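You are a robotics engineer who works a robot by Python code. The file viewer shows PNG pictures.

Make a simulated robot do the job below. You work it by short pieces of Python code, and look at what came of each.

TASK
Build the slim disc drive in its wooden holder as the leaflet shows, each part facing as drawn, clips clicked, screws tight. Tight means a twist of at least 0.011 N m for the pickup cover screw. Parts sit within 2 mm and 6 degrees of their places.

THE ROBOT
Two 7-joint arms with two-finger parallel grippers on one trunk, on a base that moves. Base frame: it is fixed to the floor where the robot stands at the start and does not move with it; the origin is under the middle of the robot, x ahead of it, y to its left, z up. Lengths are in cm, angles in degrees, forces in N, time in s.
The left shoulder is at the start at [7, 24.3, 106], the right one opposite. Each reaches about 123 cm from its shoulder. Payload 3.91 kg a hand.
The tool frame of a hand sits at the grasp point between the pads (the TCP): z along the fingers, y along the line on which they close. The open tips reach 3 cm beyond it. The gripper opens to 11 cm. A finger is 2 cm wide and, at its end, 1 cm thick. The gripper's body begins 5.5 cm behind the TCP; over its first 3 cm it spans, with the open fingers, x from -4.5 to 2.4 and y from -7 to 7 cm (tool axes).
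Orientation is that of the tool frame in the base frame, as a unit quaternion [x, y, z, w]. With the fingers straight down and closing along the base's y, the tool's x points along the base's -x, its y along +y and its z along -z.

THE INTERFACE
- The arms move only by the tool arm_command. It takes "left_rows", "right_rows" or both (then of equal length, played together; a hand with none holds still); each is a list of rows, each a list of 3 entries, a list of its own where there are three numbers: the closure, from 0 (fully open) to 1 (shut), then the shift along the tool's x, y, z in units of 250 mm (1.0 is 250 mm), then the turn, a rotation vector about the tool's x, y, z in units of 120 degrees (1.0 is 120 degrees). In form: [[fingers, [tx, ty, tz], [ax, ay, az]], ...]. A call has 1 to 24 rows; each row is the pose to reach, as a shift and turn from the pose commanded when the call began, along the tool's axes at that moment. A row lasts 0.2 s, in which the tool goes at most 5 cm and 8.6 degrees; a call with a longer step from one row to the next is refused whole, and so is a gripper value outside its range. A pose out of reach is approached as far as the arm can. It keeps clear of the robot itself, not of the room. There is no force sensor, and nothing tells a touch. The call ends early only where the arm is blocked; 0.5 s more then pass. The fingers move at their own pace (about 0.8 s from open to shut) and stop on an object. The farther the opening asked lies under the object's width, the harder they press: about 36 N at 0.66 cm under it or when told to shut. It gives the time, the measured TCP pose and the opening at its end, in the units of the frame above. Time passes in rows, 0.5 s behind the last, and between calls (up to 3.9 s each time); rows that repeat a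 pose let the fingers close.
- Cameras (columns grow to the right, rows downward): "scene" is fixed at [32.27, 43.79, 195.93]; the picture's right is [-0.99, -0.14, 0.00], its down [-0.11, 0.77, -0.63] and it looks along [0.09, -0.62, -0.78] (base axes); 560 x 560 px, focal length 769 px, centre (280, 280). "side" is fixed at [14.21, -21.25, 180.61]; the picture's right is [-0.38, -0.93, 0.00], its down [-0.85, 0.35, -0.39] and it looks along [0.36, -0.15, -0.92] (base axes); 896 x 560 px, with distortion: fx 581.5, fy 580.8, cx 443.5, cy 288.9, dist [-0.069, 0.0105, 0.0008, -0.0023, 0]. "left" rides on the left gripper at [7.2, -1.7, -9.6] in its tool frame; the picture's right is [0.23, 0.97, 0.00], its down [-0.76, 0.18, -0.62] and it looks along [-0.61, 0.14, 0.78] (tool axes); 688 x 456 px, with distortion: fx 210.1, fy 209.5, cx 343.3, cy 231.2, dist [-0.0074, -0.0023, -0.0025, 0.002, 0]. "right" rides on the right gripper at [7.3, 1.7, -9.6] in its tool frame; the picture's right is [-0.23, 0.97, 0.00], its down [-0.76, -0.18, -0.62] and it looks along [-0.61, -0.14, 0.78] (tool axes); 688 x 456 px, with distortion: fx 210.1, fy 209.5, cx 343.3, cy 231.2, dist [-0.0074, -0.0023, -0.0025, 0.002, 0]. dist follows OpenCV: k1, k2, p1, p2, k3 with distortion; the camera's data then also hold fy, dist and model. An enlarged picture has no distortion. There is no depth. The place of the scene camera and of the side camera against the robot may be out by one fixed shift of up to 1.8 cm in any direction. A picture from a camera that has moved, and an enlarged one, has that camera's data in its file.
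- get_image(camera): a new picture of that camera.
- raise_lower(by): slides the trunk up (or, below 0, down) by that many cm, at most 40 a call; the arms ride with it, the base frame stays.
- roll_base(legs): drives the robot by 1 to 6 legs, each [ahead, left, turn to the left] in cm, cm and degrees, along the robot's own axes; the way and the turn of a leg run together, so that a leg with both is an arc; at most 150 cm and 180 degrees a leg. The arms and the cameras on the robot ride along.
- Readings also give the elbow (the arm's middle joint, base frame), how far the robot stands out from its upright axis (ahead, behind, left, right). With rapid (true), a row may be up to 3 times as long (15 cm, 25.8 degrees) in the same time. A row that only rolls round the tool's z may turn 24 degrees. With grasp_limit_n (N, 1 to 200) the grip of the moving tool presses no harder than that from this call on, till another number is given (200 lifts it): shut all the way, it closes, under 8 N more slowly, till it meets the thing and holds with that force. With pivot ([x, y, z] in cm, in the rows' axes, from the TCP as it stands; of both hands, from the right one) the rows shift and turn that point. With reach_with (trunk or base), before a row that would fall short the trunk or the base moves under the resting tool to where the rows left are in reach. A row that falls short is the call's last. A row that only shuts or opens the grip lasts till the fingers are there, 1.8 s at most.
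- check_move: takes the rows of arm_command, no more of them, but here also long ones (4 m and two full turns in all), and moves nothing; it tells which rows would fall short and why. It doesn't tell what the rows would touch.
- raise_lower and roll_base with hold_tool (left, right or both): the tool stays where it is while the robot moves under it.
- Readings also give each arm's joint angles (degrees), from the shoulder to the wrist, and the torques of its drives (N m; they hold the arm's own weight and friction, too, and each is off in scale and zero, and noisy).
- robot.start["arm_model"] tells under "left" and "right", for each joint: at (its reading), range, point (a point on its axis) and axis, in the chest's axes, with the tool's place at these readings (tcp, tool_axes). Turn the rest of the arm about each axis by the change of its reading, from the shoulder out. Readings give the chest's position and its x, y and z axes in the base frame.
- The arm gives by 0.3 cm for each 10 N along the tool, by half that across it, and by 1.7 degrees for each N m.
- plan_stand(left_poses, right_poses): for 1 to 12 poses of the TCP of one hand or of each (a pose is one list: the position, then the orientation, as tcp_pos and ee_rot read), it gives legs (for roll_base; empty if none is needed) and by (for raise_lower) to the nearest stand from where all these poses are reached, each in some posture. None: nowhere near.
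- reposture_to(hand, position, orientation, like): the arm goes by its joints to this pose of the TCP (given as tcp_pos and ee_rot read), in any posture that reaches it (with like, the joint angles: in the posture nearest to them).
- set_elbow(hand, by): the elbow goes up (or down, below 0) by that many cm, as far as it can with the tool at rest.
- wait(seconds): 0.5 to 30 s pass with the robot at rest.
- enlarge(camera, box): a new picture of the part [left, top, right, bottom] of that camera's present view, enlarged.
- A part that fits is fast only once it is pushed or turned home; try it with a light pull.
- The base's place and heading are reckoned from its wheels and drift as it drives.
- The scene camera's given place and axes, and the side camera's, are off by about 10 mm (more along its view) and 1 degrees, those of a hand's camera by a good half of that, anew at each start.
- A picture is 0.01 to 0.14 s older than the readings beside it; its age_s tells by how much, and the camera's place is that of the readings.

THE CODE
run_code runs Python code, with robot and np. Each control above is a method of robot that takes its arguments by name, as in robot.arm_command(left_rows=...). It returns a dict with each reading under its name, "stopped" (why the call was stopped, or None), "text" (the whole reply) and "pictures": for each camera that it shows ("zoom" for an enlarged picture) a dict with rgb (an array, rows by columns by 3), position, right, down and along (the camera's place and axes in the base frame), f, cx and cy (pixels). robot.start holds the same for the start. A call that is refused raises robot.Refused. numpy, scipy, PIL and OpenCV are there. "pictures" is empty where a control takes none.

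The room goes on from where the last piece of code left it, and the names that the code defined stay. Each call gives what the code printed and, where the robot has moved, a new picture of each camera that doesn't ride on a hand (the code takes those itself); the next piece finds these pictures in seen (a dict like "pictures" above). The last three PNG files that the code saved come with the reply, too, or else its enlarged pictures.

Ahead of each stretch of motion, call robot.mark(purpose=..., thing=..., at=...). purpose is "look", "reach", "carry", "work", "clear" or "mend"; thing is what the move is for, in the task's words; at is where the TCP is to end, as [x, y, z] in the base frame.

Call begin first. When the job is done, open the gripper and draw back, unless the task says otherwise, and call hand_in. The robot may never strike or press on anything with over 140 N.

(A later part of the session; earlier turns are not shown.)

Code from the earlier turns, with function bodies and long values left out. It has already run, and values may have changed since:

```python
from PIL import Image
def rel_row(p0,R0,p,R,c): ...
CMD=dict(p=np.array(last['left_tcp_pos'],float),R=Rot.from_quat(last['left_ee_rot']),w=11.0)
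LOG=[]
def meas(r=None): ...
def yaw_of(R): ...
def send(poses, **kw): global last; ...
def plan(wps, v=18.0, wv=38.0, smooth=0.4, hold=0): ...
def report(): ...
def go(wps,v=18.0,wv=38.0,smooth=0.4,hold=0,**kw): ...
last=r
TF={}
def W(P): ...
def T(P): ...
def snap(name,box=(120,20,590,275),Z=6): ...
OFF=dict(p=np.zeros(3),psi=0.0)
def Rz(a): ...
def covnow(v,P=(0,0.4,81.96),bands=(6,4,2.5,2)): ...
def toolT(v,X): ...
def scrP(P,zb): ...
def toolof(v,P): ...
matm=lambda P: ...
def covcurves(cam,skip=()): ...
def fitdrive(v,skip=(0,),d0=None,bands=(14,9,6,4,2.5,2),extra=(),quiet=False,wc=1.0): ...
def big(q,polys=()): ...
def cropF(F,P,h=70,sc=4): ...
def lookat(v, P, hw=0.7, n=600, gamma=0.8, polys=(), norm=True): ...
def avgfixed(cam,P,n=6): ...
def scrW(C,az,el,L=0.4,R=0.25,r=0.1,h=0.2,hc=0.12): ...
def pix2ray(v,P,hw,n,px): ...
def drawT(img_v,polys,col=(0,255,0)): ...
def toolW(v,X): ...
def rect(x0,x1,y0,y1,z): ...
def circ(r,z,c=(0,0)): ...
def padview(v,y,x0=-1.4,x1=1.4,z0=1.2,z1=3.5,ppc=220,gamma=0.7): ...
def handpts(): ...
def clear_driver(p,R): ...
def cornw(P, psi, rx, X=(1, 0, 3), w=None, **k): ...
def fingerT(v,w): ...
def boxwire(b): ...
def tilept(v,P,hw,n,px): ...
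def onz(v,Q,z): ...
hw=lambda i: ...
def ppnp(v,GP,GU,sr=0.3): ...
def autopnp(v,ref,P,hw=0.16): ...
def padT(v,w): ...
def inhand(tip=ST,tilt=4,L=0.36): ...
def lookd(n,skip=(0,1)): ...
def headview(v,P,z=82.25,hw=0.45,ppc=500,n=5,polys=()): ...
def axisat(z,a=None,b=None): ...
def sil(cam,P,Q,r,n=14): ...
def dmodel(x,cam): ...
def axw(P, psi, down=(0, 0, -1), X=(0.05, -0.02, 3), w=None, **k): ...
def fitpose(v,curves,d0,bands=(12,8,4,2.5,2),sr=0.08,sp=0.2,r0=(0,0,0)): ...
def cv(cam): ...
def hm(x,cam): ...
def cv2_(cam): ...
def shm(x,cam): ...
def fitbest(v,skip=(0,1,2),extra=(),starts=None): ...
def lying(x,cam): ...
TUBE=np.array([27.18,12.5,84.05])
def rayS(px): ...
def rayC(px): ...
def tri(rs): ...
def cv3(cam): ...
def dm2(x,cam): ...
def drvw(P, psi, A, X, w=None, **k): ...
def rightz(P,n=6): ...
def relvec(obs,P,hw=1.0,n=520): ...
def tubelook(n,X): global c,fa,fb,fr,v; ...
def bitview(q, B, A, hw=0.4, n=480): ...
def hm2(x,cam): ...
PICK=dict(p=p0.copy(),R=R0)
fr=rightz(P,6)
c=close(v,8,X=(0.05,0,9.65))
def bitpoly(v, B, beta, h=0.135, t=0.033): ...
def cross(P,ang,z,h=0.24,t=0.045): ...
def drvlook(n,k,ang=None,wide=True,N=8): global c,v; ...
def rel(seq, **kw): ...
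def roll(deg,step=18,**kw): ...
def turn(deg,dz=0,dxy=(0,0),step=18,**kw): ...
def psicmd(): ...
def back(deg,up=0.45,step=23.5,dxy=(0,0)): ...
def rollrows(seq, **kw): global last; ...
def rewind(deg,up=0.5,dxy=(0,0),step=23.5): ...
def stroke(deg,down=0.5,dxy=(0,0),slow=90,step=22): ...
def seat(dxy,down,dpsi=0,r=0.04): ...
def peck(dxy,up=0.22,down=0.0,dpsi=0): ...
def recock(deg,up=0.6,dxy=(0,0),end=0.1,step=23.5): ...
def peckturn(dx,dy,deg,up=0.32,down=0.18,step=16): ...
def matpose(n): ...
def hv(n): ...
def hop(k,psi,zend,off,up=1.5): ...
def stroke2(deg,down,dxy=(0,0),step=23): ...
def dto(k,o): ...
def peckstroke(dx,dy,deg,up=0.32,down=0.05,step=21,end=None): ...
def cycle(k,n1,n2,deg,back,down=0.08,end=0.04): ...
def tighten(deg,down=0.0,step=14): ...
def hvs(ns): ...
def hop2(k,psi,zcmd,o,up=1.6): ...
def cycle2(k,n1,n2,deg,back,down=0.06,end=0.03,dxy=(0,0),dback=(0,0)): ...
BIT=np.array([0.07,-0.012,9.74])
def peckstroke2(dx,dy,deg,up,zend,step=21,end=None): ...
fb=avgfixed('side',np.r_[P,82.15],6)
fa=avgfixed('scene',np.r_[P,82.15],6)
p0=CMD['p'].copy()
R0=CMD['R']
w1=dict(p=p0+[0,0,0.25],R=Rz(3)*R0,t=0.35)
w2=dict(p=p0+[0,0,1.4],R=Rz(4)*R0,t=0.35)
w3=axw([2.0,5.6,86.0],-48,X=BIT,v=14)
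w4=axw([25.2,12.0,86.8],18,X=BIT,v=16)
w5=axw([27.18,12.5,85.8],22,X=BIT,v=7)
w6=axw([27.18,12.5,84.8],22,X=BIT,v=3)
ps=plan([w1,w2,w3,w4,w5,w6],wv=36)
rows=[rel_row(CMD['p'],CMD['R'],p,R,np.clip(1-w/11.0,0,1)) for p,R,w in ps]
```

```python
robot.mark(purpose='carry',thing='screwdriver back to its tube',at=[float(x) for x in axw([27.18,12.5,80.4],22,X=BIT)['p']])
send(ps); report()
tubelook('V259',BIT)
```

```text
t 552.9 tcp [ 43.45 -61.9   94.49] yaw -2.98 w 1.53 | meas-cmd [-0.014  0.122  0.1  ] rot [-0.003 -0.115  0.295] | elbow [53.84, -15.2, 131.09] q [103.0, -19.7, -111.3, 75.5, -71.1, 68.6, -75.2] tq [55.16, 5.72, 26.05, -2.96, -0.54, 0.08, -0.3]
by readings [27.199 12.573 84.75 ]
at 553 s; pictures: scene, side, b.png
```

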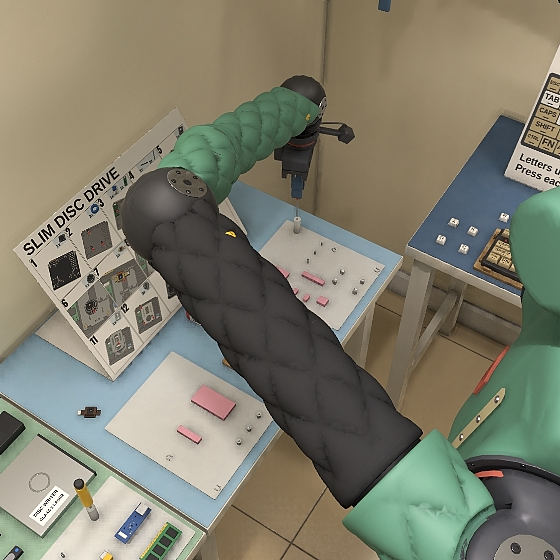

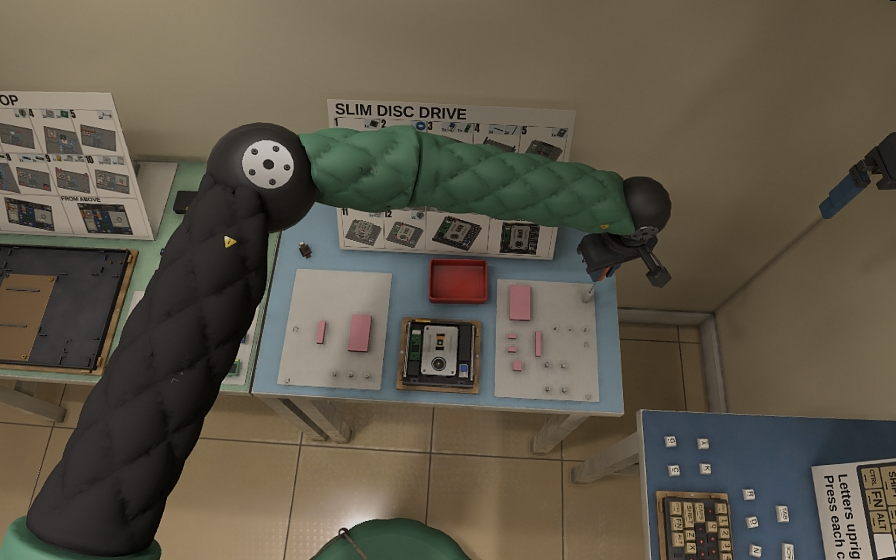

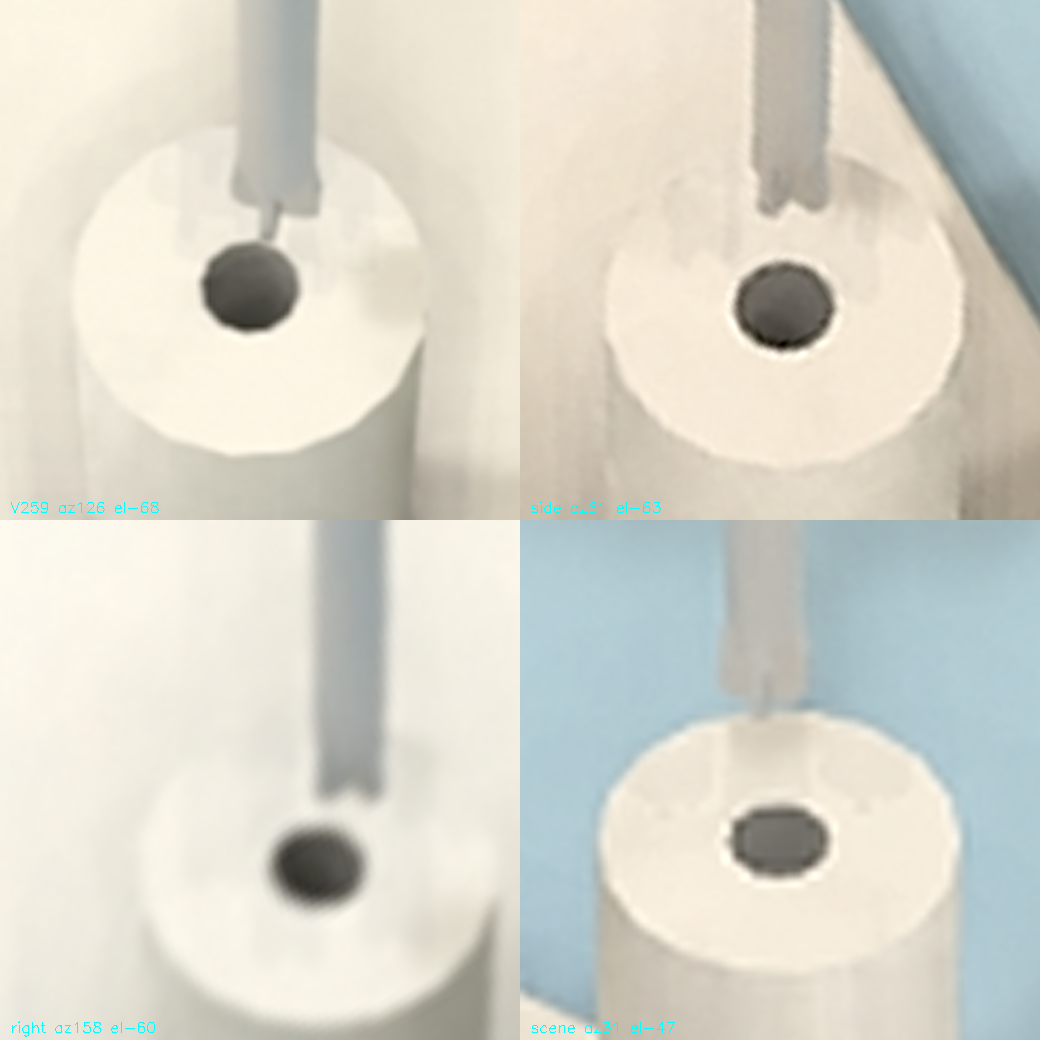

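```python
P=TUBE+[0,0,0.3]
rel=relvec([(c,(275,201),(250,287)),(fb,(271,184),(265,306)),(fr,(349,252),(318,346)),(fa,(244,167),(260,321))],P)
def zavg(cam,box,n=4):
    return np.mean([robot.enlarge(camera=cam,box=box)['pictures']['zoom']['rgb'] for i in range(n)],0).astype(np.uint8)
a=zavg('side',[385,305,495,400]); b=zavg('side',[430,205,560,265])
Image.fromarray(a).save('a.png'); Image.fromarray(b).save('c.png'); print(a.shape,b.shape)
```

```text
rel [0.063 0.102 0.766] [ 0.014 -0.004 -0.017 -0.013 -0.002  0.002  0.006  0.01 ]
(563, 896, 3) (563, 896, 3)
at 553 s; pictures: a.png, c.png
```

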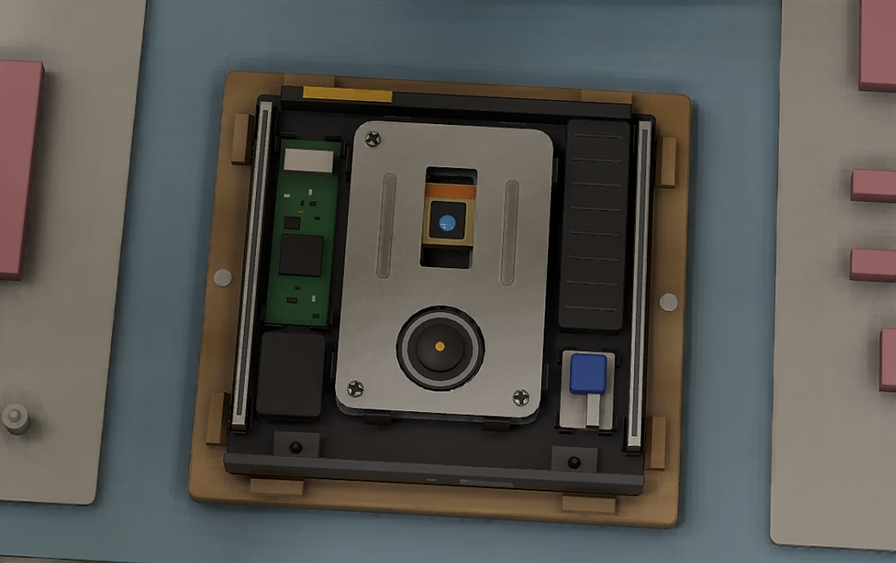

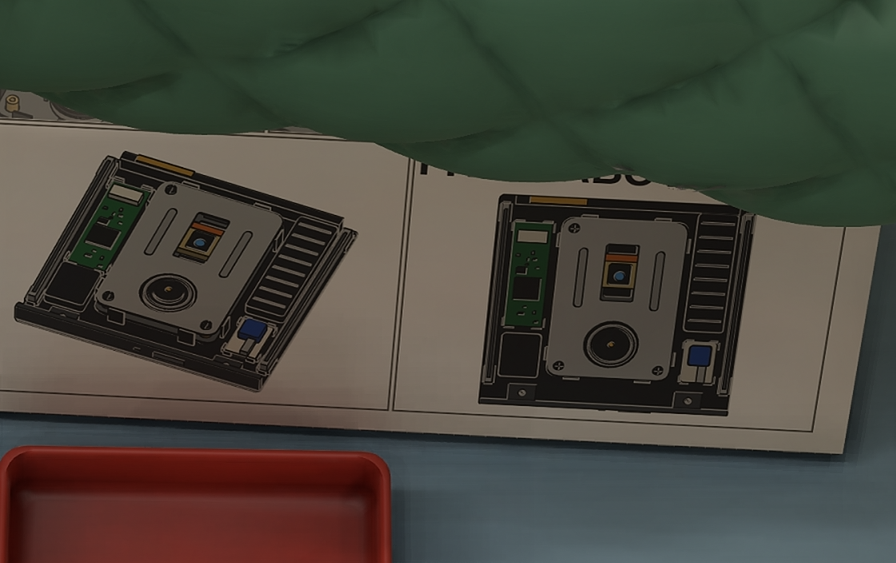

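```python
rollrows([(-0.06,-0.095,-0.2,0),(-0.06,-0.095,-0.55,0),(-0.06,-0.095,-0.85,0),(-0.06,-0.095,-1.05,0)])
tubelook('V260',BIT)
```

```text
t 553.9 tcp [ 43.4  -61.76  93.86] yaw -2.98 w 1.53 | meas-cmd [-0.004  0.167  0.52 ] rot [ 0.108 -0.232  0.295] | elbow [53.8, -14.95, 130.76] q [102.6, -19.8, -111.8, 75.6, -71.5, 68.3, -75.0] tq [51.48, 3.99, 22.13, -1.01, 0.02, -0.15, -0.48]
by readings [27.068 12.478 84.12 ]
at 554 s; pictures: scene, side, b.png
```

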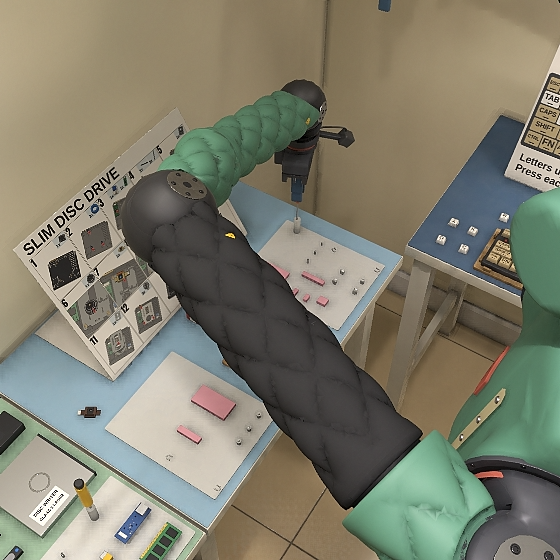

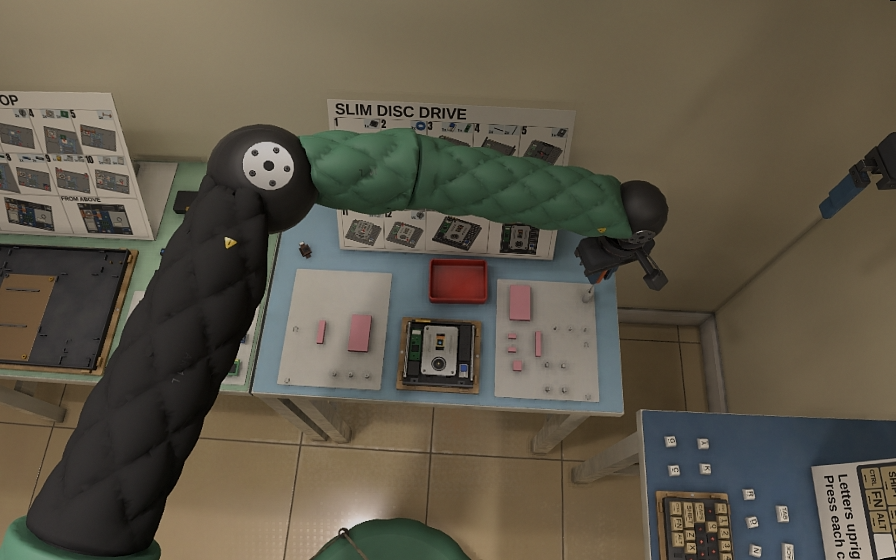

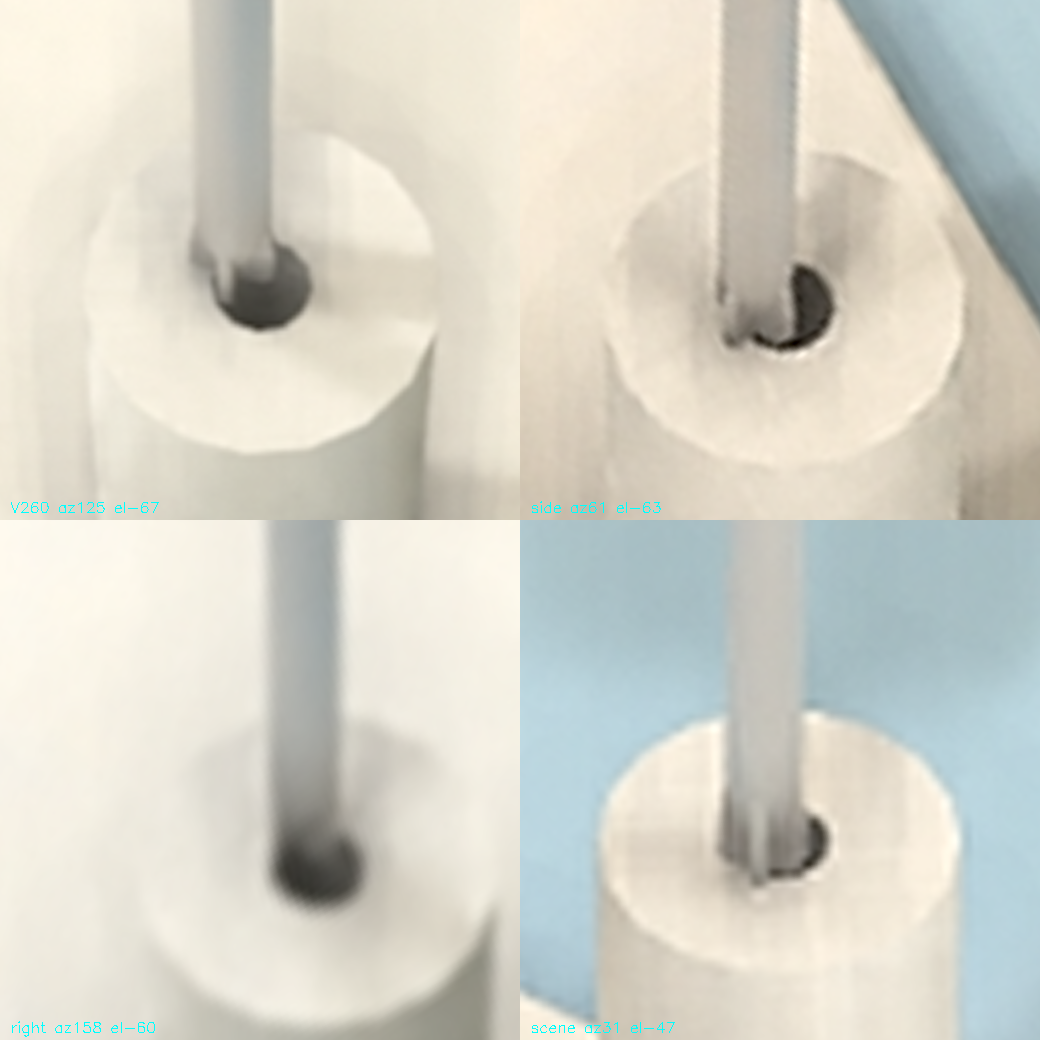

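```python
rel=relvec([(c,(231,266),(262,284)),(fb,(238,315),(265,306)),(fr,(305,325),(318,346)),(fa,(241,335),(260,321))],P)
rollrows([(0.02,0,0.5,0),(0.10,0.0,0.6,0),(0.10,0.0,0.48,0)])
tubelook('V261',BIT)
```

```text
rel [-0.119 -0.002  0.017] [ 0.022 -0.001  0.001 -0.01   0.005  0.022  0.014 -0.009]
t 554.6 tcp [ 43.39 -61.79  94.07] yaw -3.09 w 1.53 | meas-cmd [0.029 0.227 0.25 ] rot [-0.003 -0.115  0.18 ] | elbow [54.1, -15.15, 131.27] q [102.7, -19.6, -111.5, 75.8, -71.4, 68.4, -74.9] tq [52.96, 4.24, 24.64, -3.77, -0.42, -0.07, -0.32]
by readings [27.125 12.472 84.33 ]
at 555 s; pictures: scene, side, b.png
```

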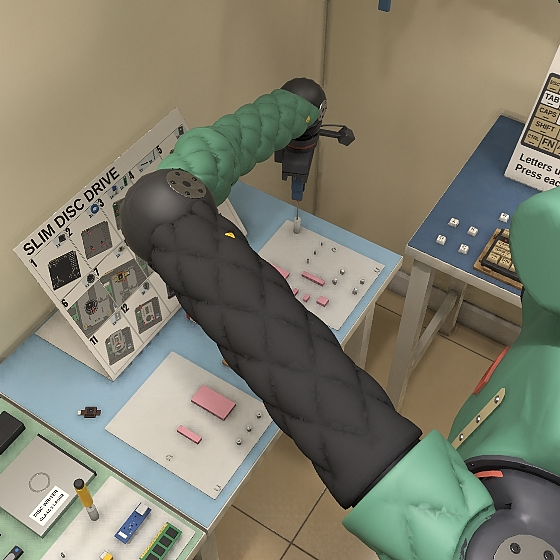

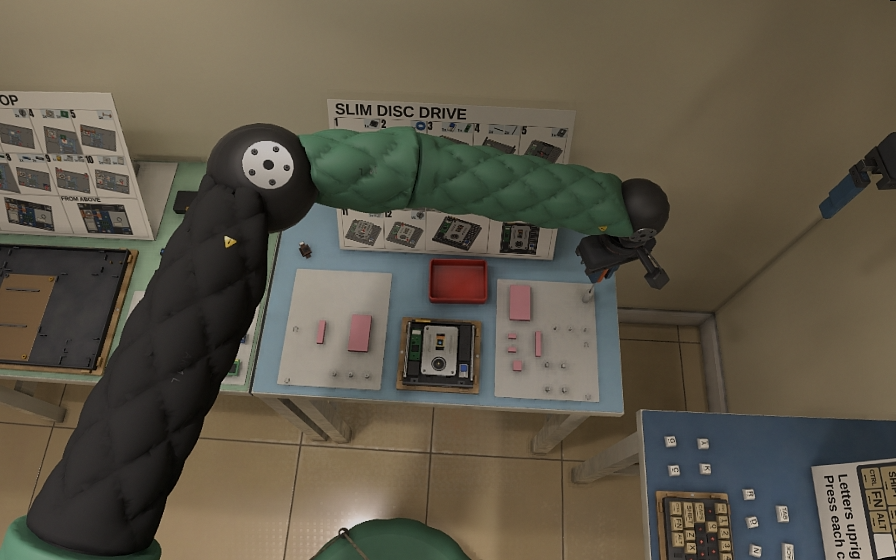

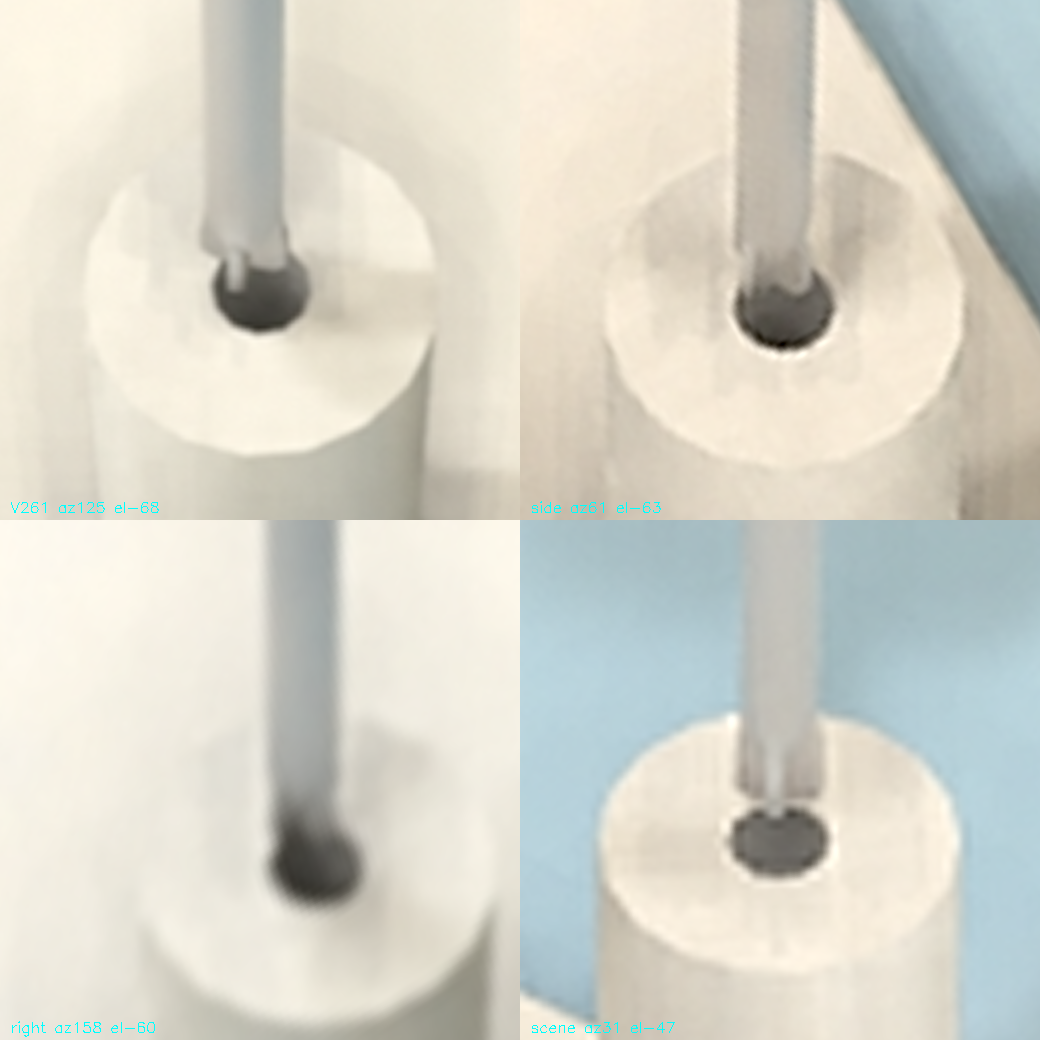

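```python
rel=relvec([(c,(243,254),(261,287)),(fb,(254,268),(265,306)),(fr,(302,305),(317,345)),(fa,(260,267),(260,321))],P)
dx,dy=-rel[0]+0.01,-rel[1]
rollrows([(dx,dy,-0.1,0),(dx,dy,-0.32,0),(dx,dy,-0.55,0)])
tubelook('V262',BIT)
```

```text
rel [-0.038 -0.029  0.34 ] [ 0.022  0.001  0.023 -0.029  0.017  0.037  0.005 -0.008]
t 555.5 tcp [ 43.34 -61.82  93.42] yaw -3.09 w 1.53 | meas-cmd [-0.027  0.253  0.15 ] rot [-0.007 -0.229  0.18 ] | elbow [53.91, -15.11, 130.76] q [102.4, -19.9, -111.9, 75.6, -71.8, 68.1, -74.8] tq [55.26, 4.29, 25.83, -2.87, -0.16, 0.0, -0.34]
by readings [27.165 12.457 83.68 ]
at 556 s; pictures: scene, side, b.png
```

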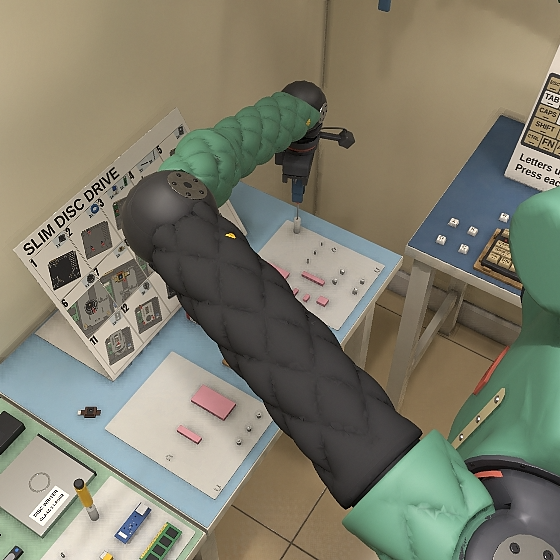

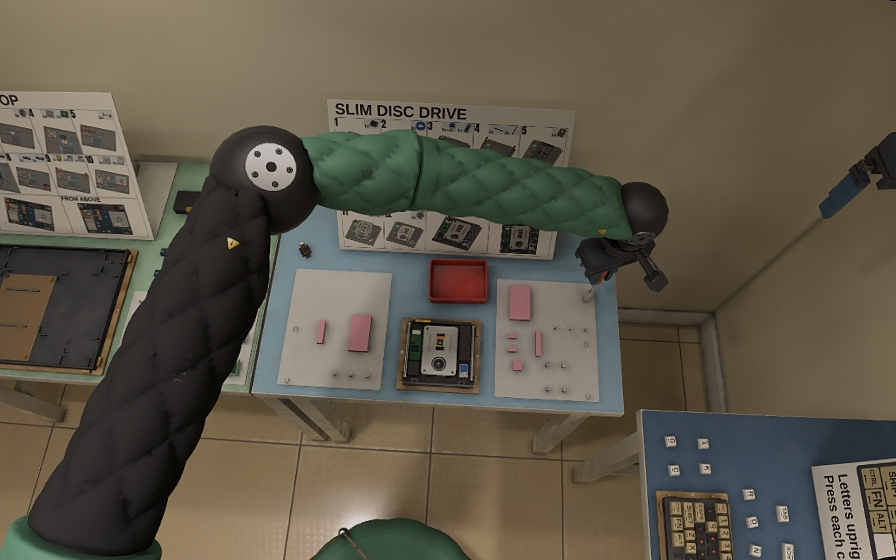

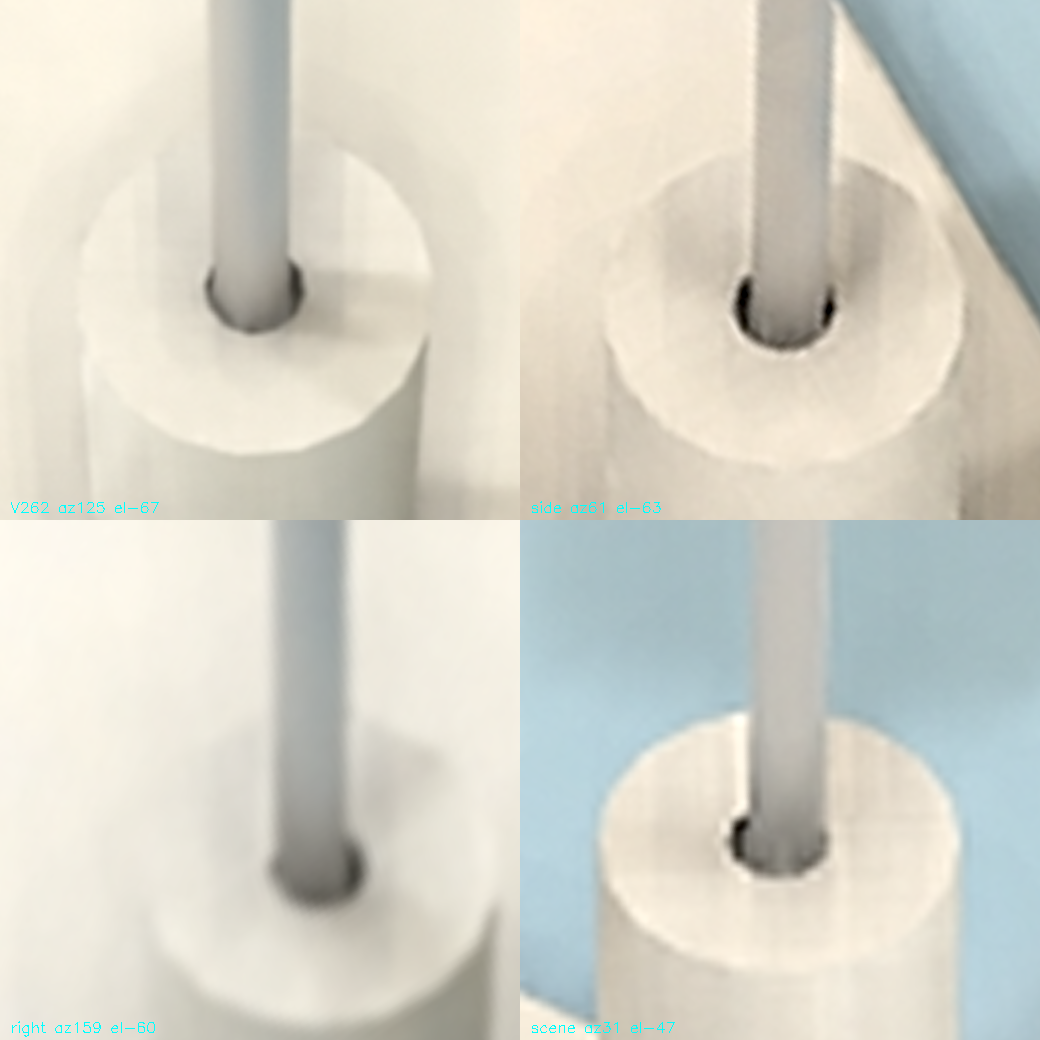

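```python
print(last['right_tcp_pos'],last['right_elbow'],np.round(T(np.array(last['right_tcp_pos'])),1))
go([dict(p=CMD['p']+[0,0,-2.9],v=4),dict(p=CMD['p']+[0,0,-3.35],v=1.5)])
v=snap('V263',(200,60,480,220)); print(toolT(v,BIT))
```

```text
[28.88, -85.25, 124.38] [-15.95, -77.49, 121.39] [ 54.5   9.4 124.4]
t 557.3 tcp [ 43.48 -61.82  90.06] yaw -2.98 w 1.53 | meas-cmd [0.113 0.253 0.14 ] rot [-0.003 -0.115  0.295] | elbow [54.62, -15.1, 126.52] q [97.9, -19.6, -111.2, 74.7, -76.3, 69.0, -74.1] tq [52.75, 2.1, 25.47, -1.61, -0.22, 0.2, -0.46]
[27.113 12.566 80.32 ]
at 557 s; pictures: scene, side, 8374_zoom.png, 8375_zoom.png, 8376_zoom.png
```

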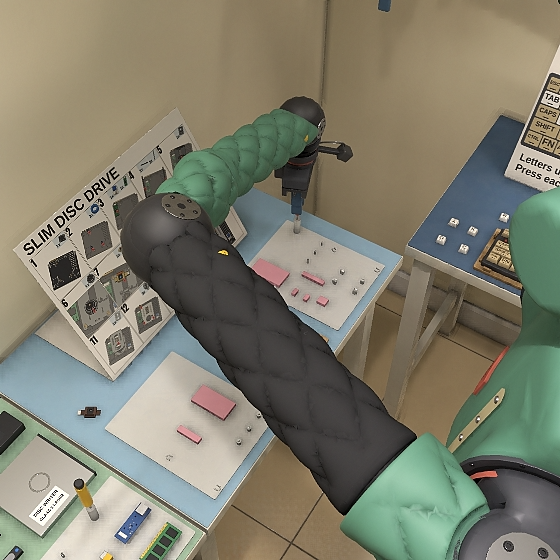

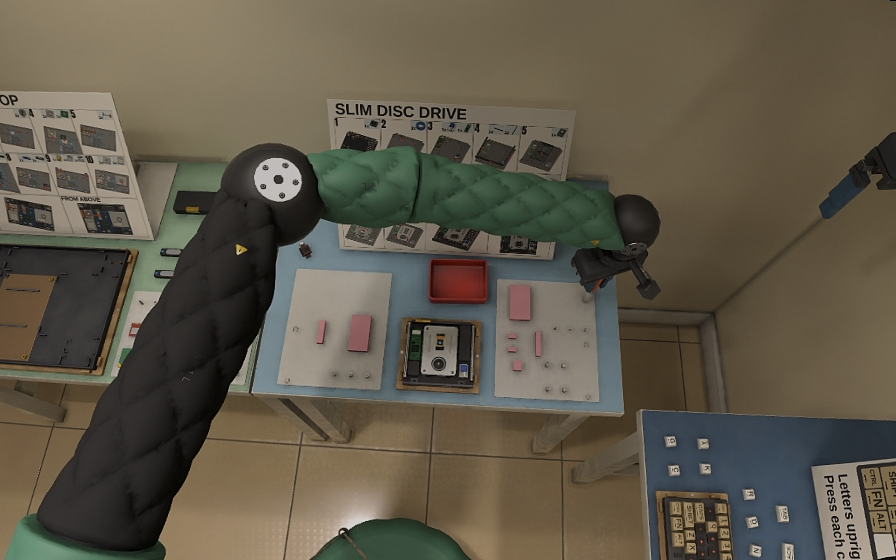

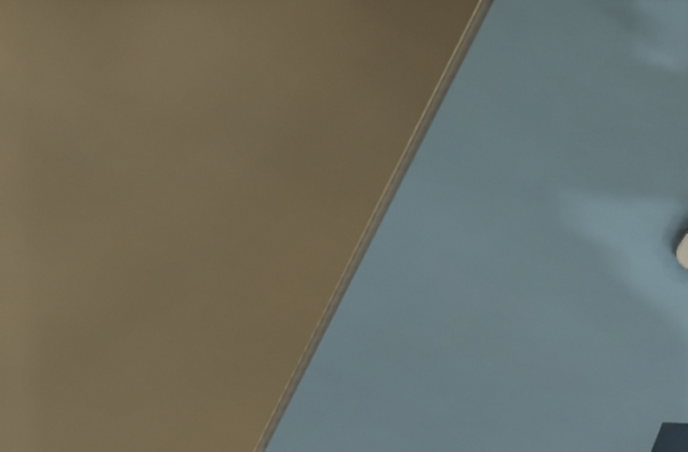

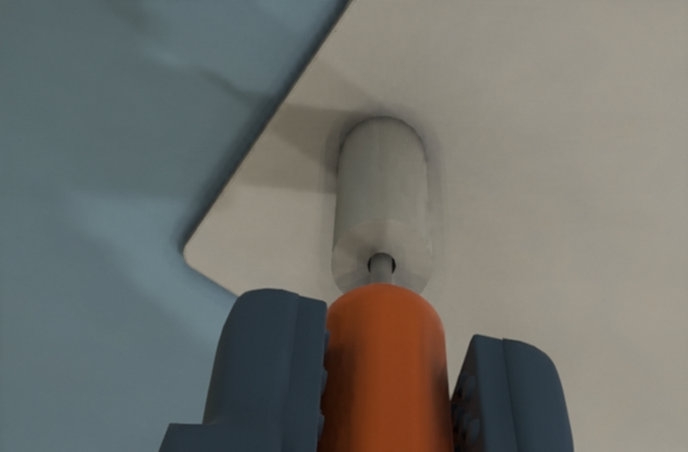

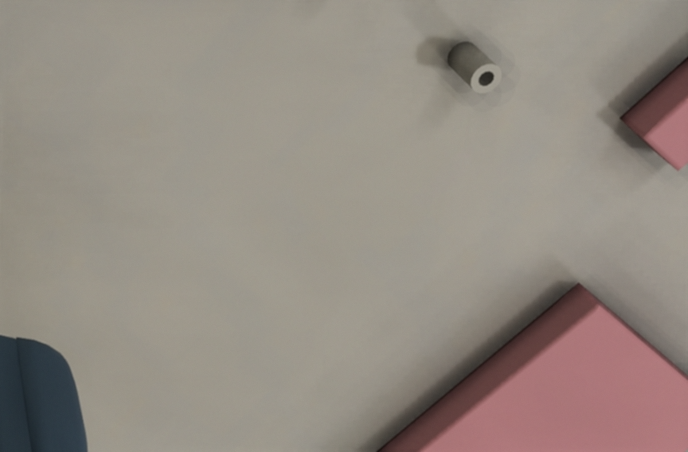

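```python
p0=CMD['p'].copy(); pend=W(np.array([23.0,0.0,108.0]))
robot.mark(purpose='clear',thing='screwdriver in its tube',at=[float(x) for x in pend])
ps=[(p0,CMD['R'],5.0)]
send(ps); report()
if meas()[2]>4:
    go([dict(p=p0+[0,0,8.5],w=11.0,v=12),dict(p=pend,w=11.0,v=18)])
```

```text
t 558.1 tcp [ 43.48 -61.81  90.01] yaw -2.98 w 5.06 | meas-cmd [0.113 0.263 0.09 ] rot [ 0.115 -0.003  0.295] | elbow [54.62, -15.1, 126.52] q [97.9, -19.6, -111.2, 74.7, -76.3, 69.0, -74.2] tq [56.29, 2.72, 26.76, -2.29, -0.39, 0.19, -0.34]
t 560.7 tcp [ 33.86 -52.65 108.01] yaw -2.98 w 10.97 | meas-cmd [0.038 0.094 0.01 ] rot [ 0.229 -0.007  0.295] | elbow [55.9, -8.12, 139.79] q [111.7, -11.8, -99.6, 96.3, -70.2, 74.3, -61.1] tq [49.21, 7.41, 28.46, -4.07, -0.29, 0.31, -0.35]
at 561 s; pictures: scene, side
```

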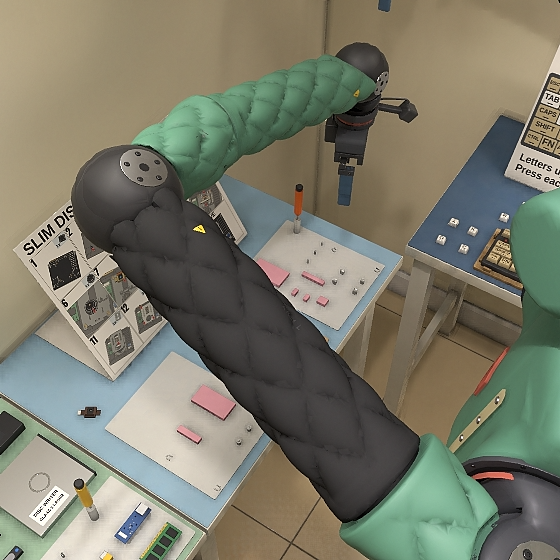

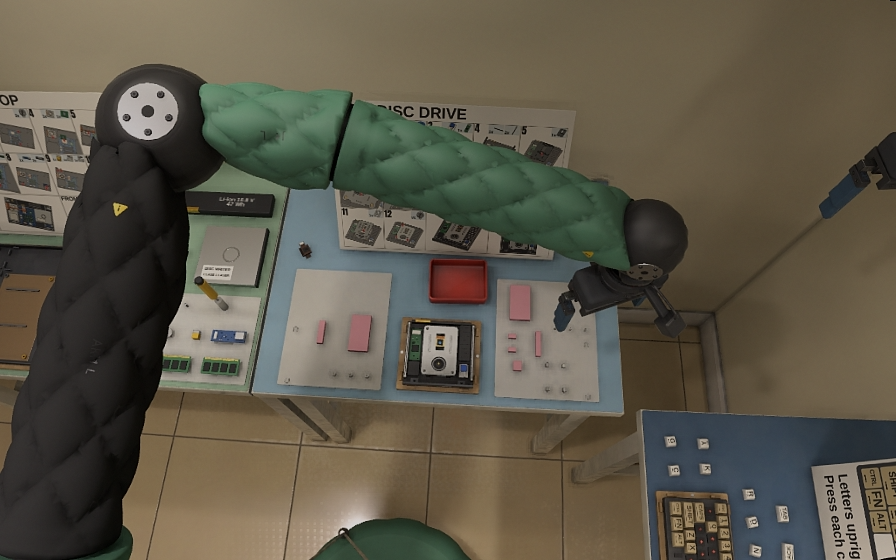

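```python
a=zavg('side',[392,315,488,397],6)
a=np.clip(255*(a/255.)**0.65,0,255).astype(np.uint8)
Image.fromarray(a).save('a.png')
l=robot.get_image(camera='left')['pictures']['left']
d=W(np.array([0,0,81.5]))-np.array(l['position']); uu=np.array([d@l['right'],d@l['down']])/(d@l['along'])*210+[343.3,231.2]; print(uu)
box=[int(uu[0]-66),max(0,int(uu[1]-44)),int(uu[0]+66),max(0,int(uu[1]-44))+88]
b=zavg('left',box,6); b=np.clip(255*(b/255.)**0.7,0,255).astype(np.uint8)
Image.fromarray(b).resize((1376,912),Image.LANCZOS).save('b.png')
s0=robot.start['pictures']; s1={k:robot.get_image(camera=k)['pictures'][k]['rgb'] for k in ('side','scene')}
top=np.hstack([s0['side']['rgb'],s0['scene']['rgb']]); bot=np.hstack([s1['side'],s1['scene']])
Image.fromarray(np.vstack([top,bot]).astype(np.uint8)).save('c.png')
```

```text
[438.377 198.06 ]
at 561 s; pictures: a.png, b.png, c.png
```

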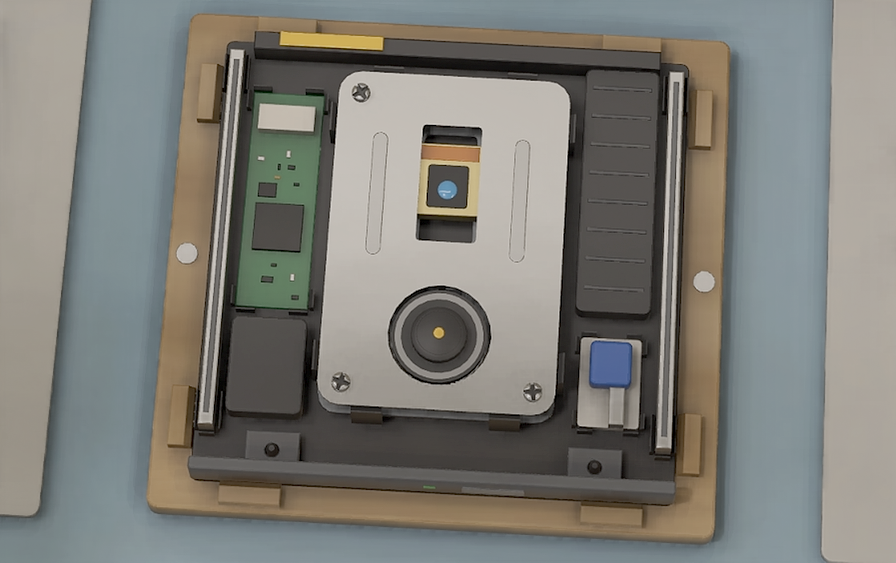

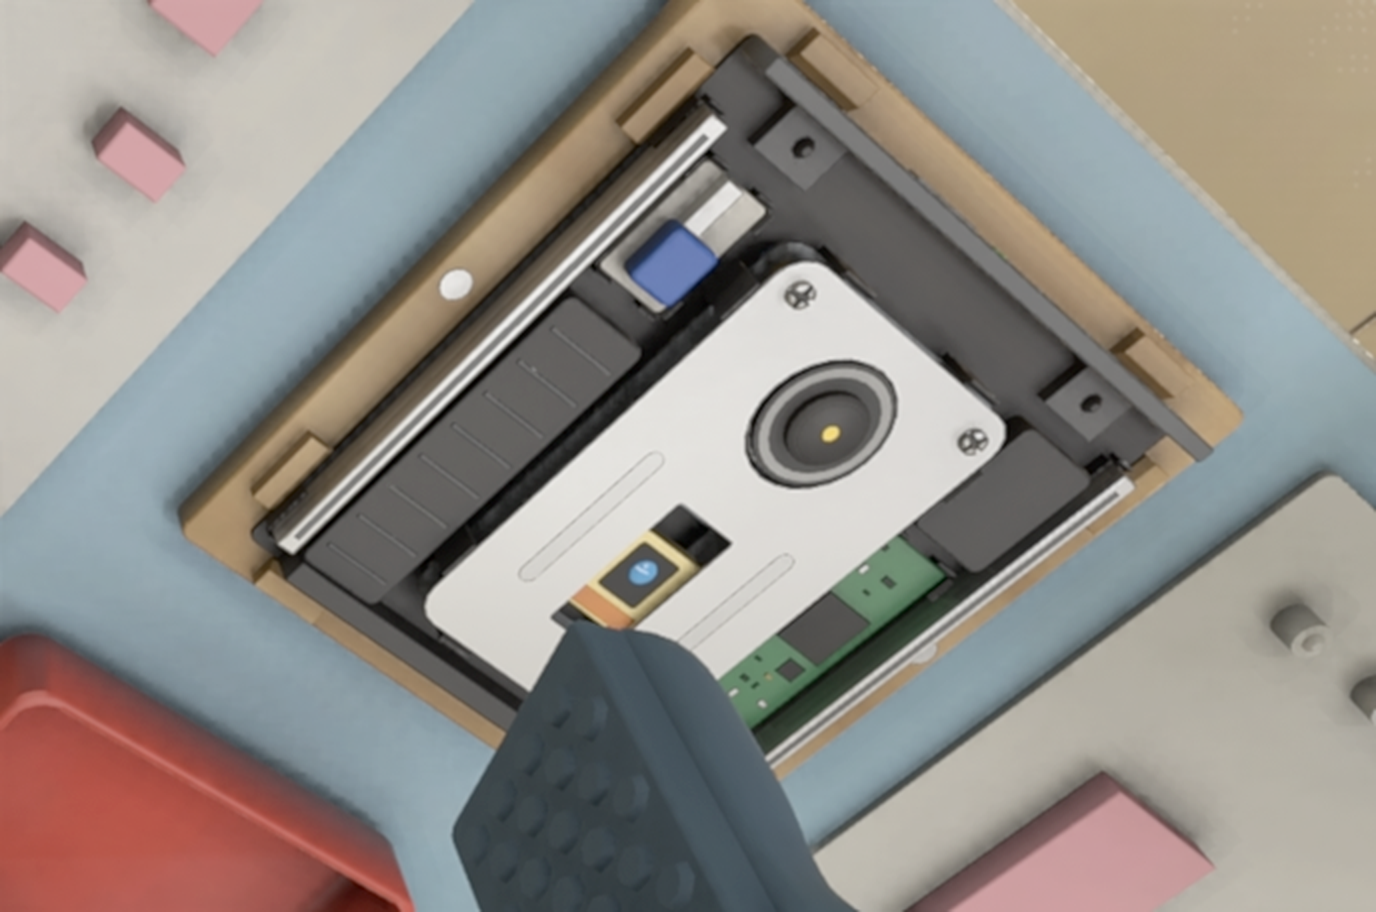

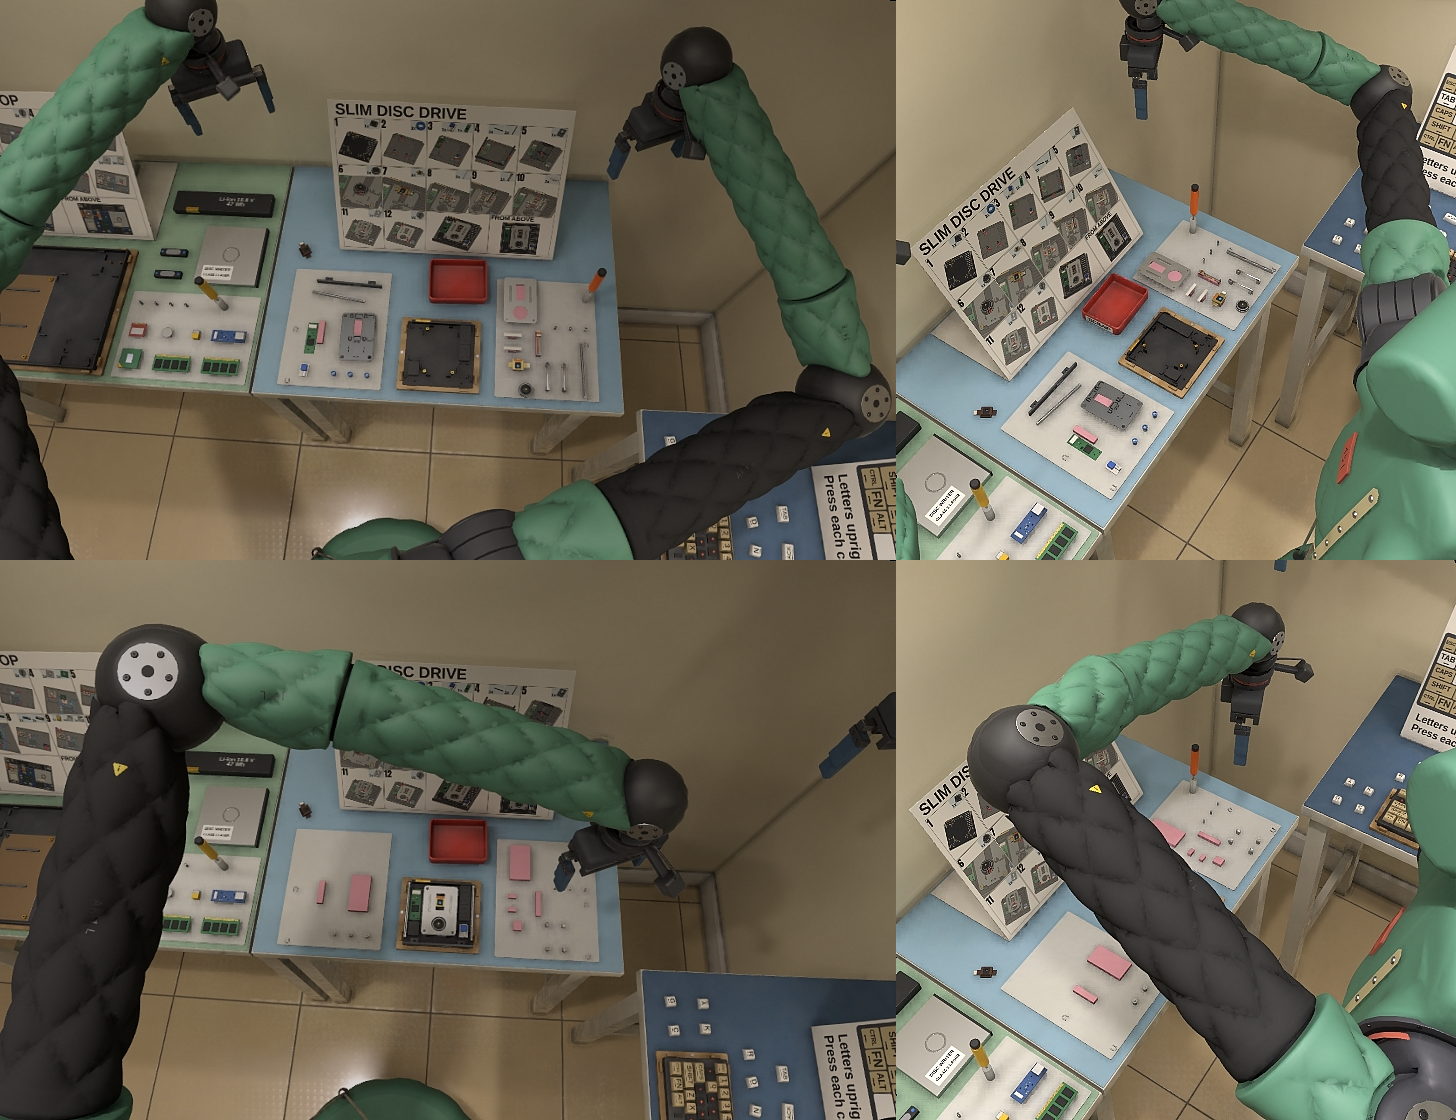

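Request:
hand_in()

```text
Handed in.
```

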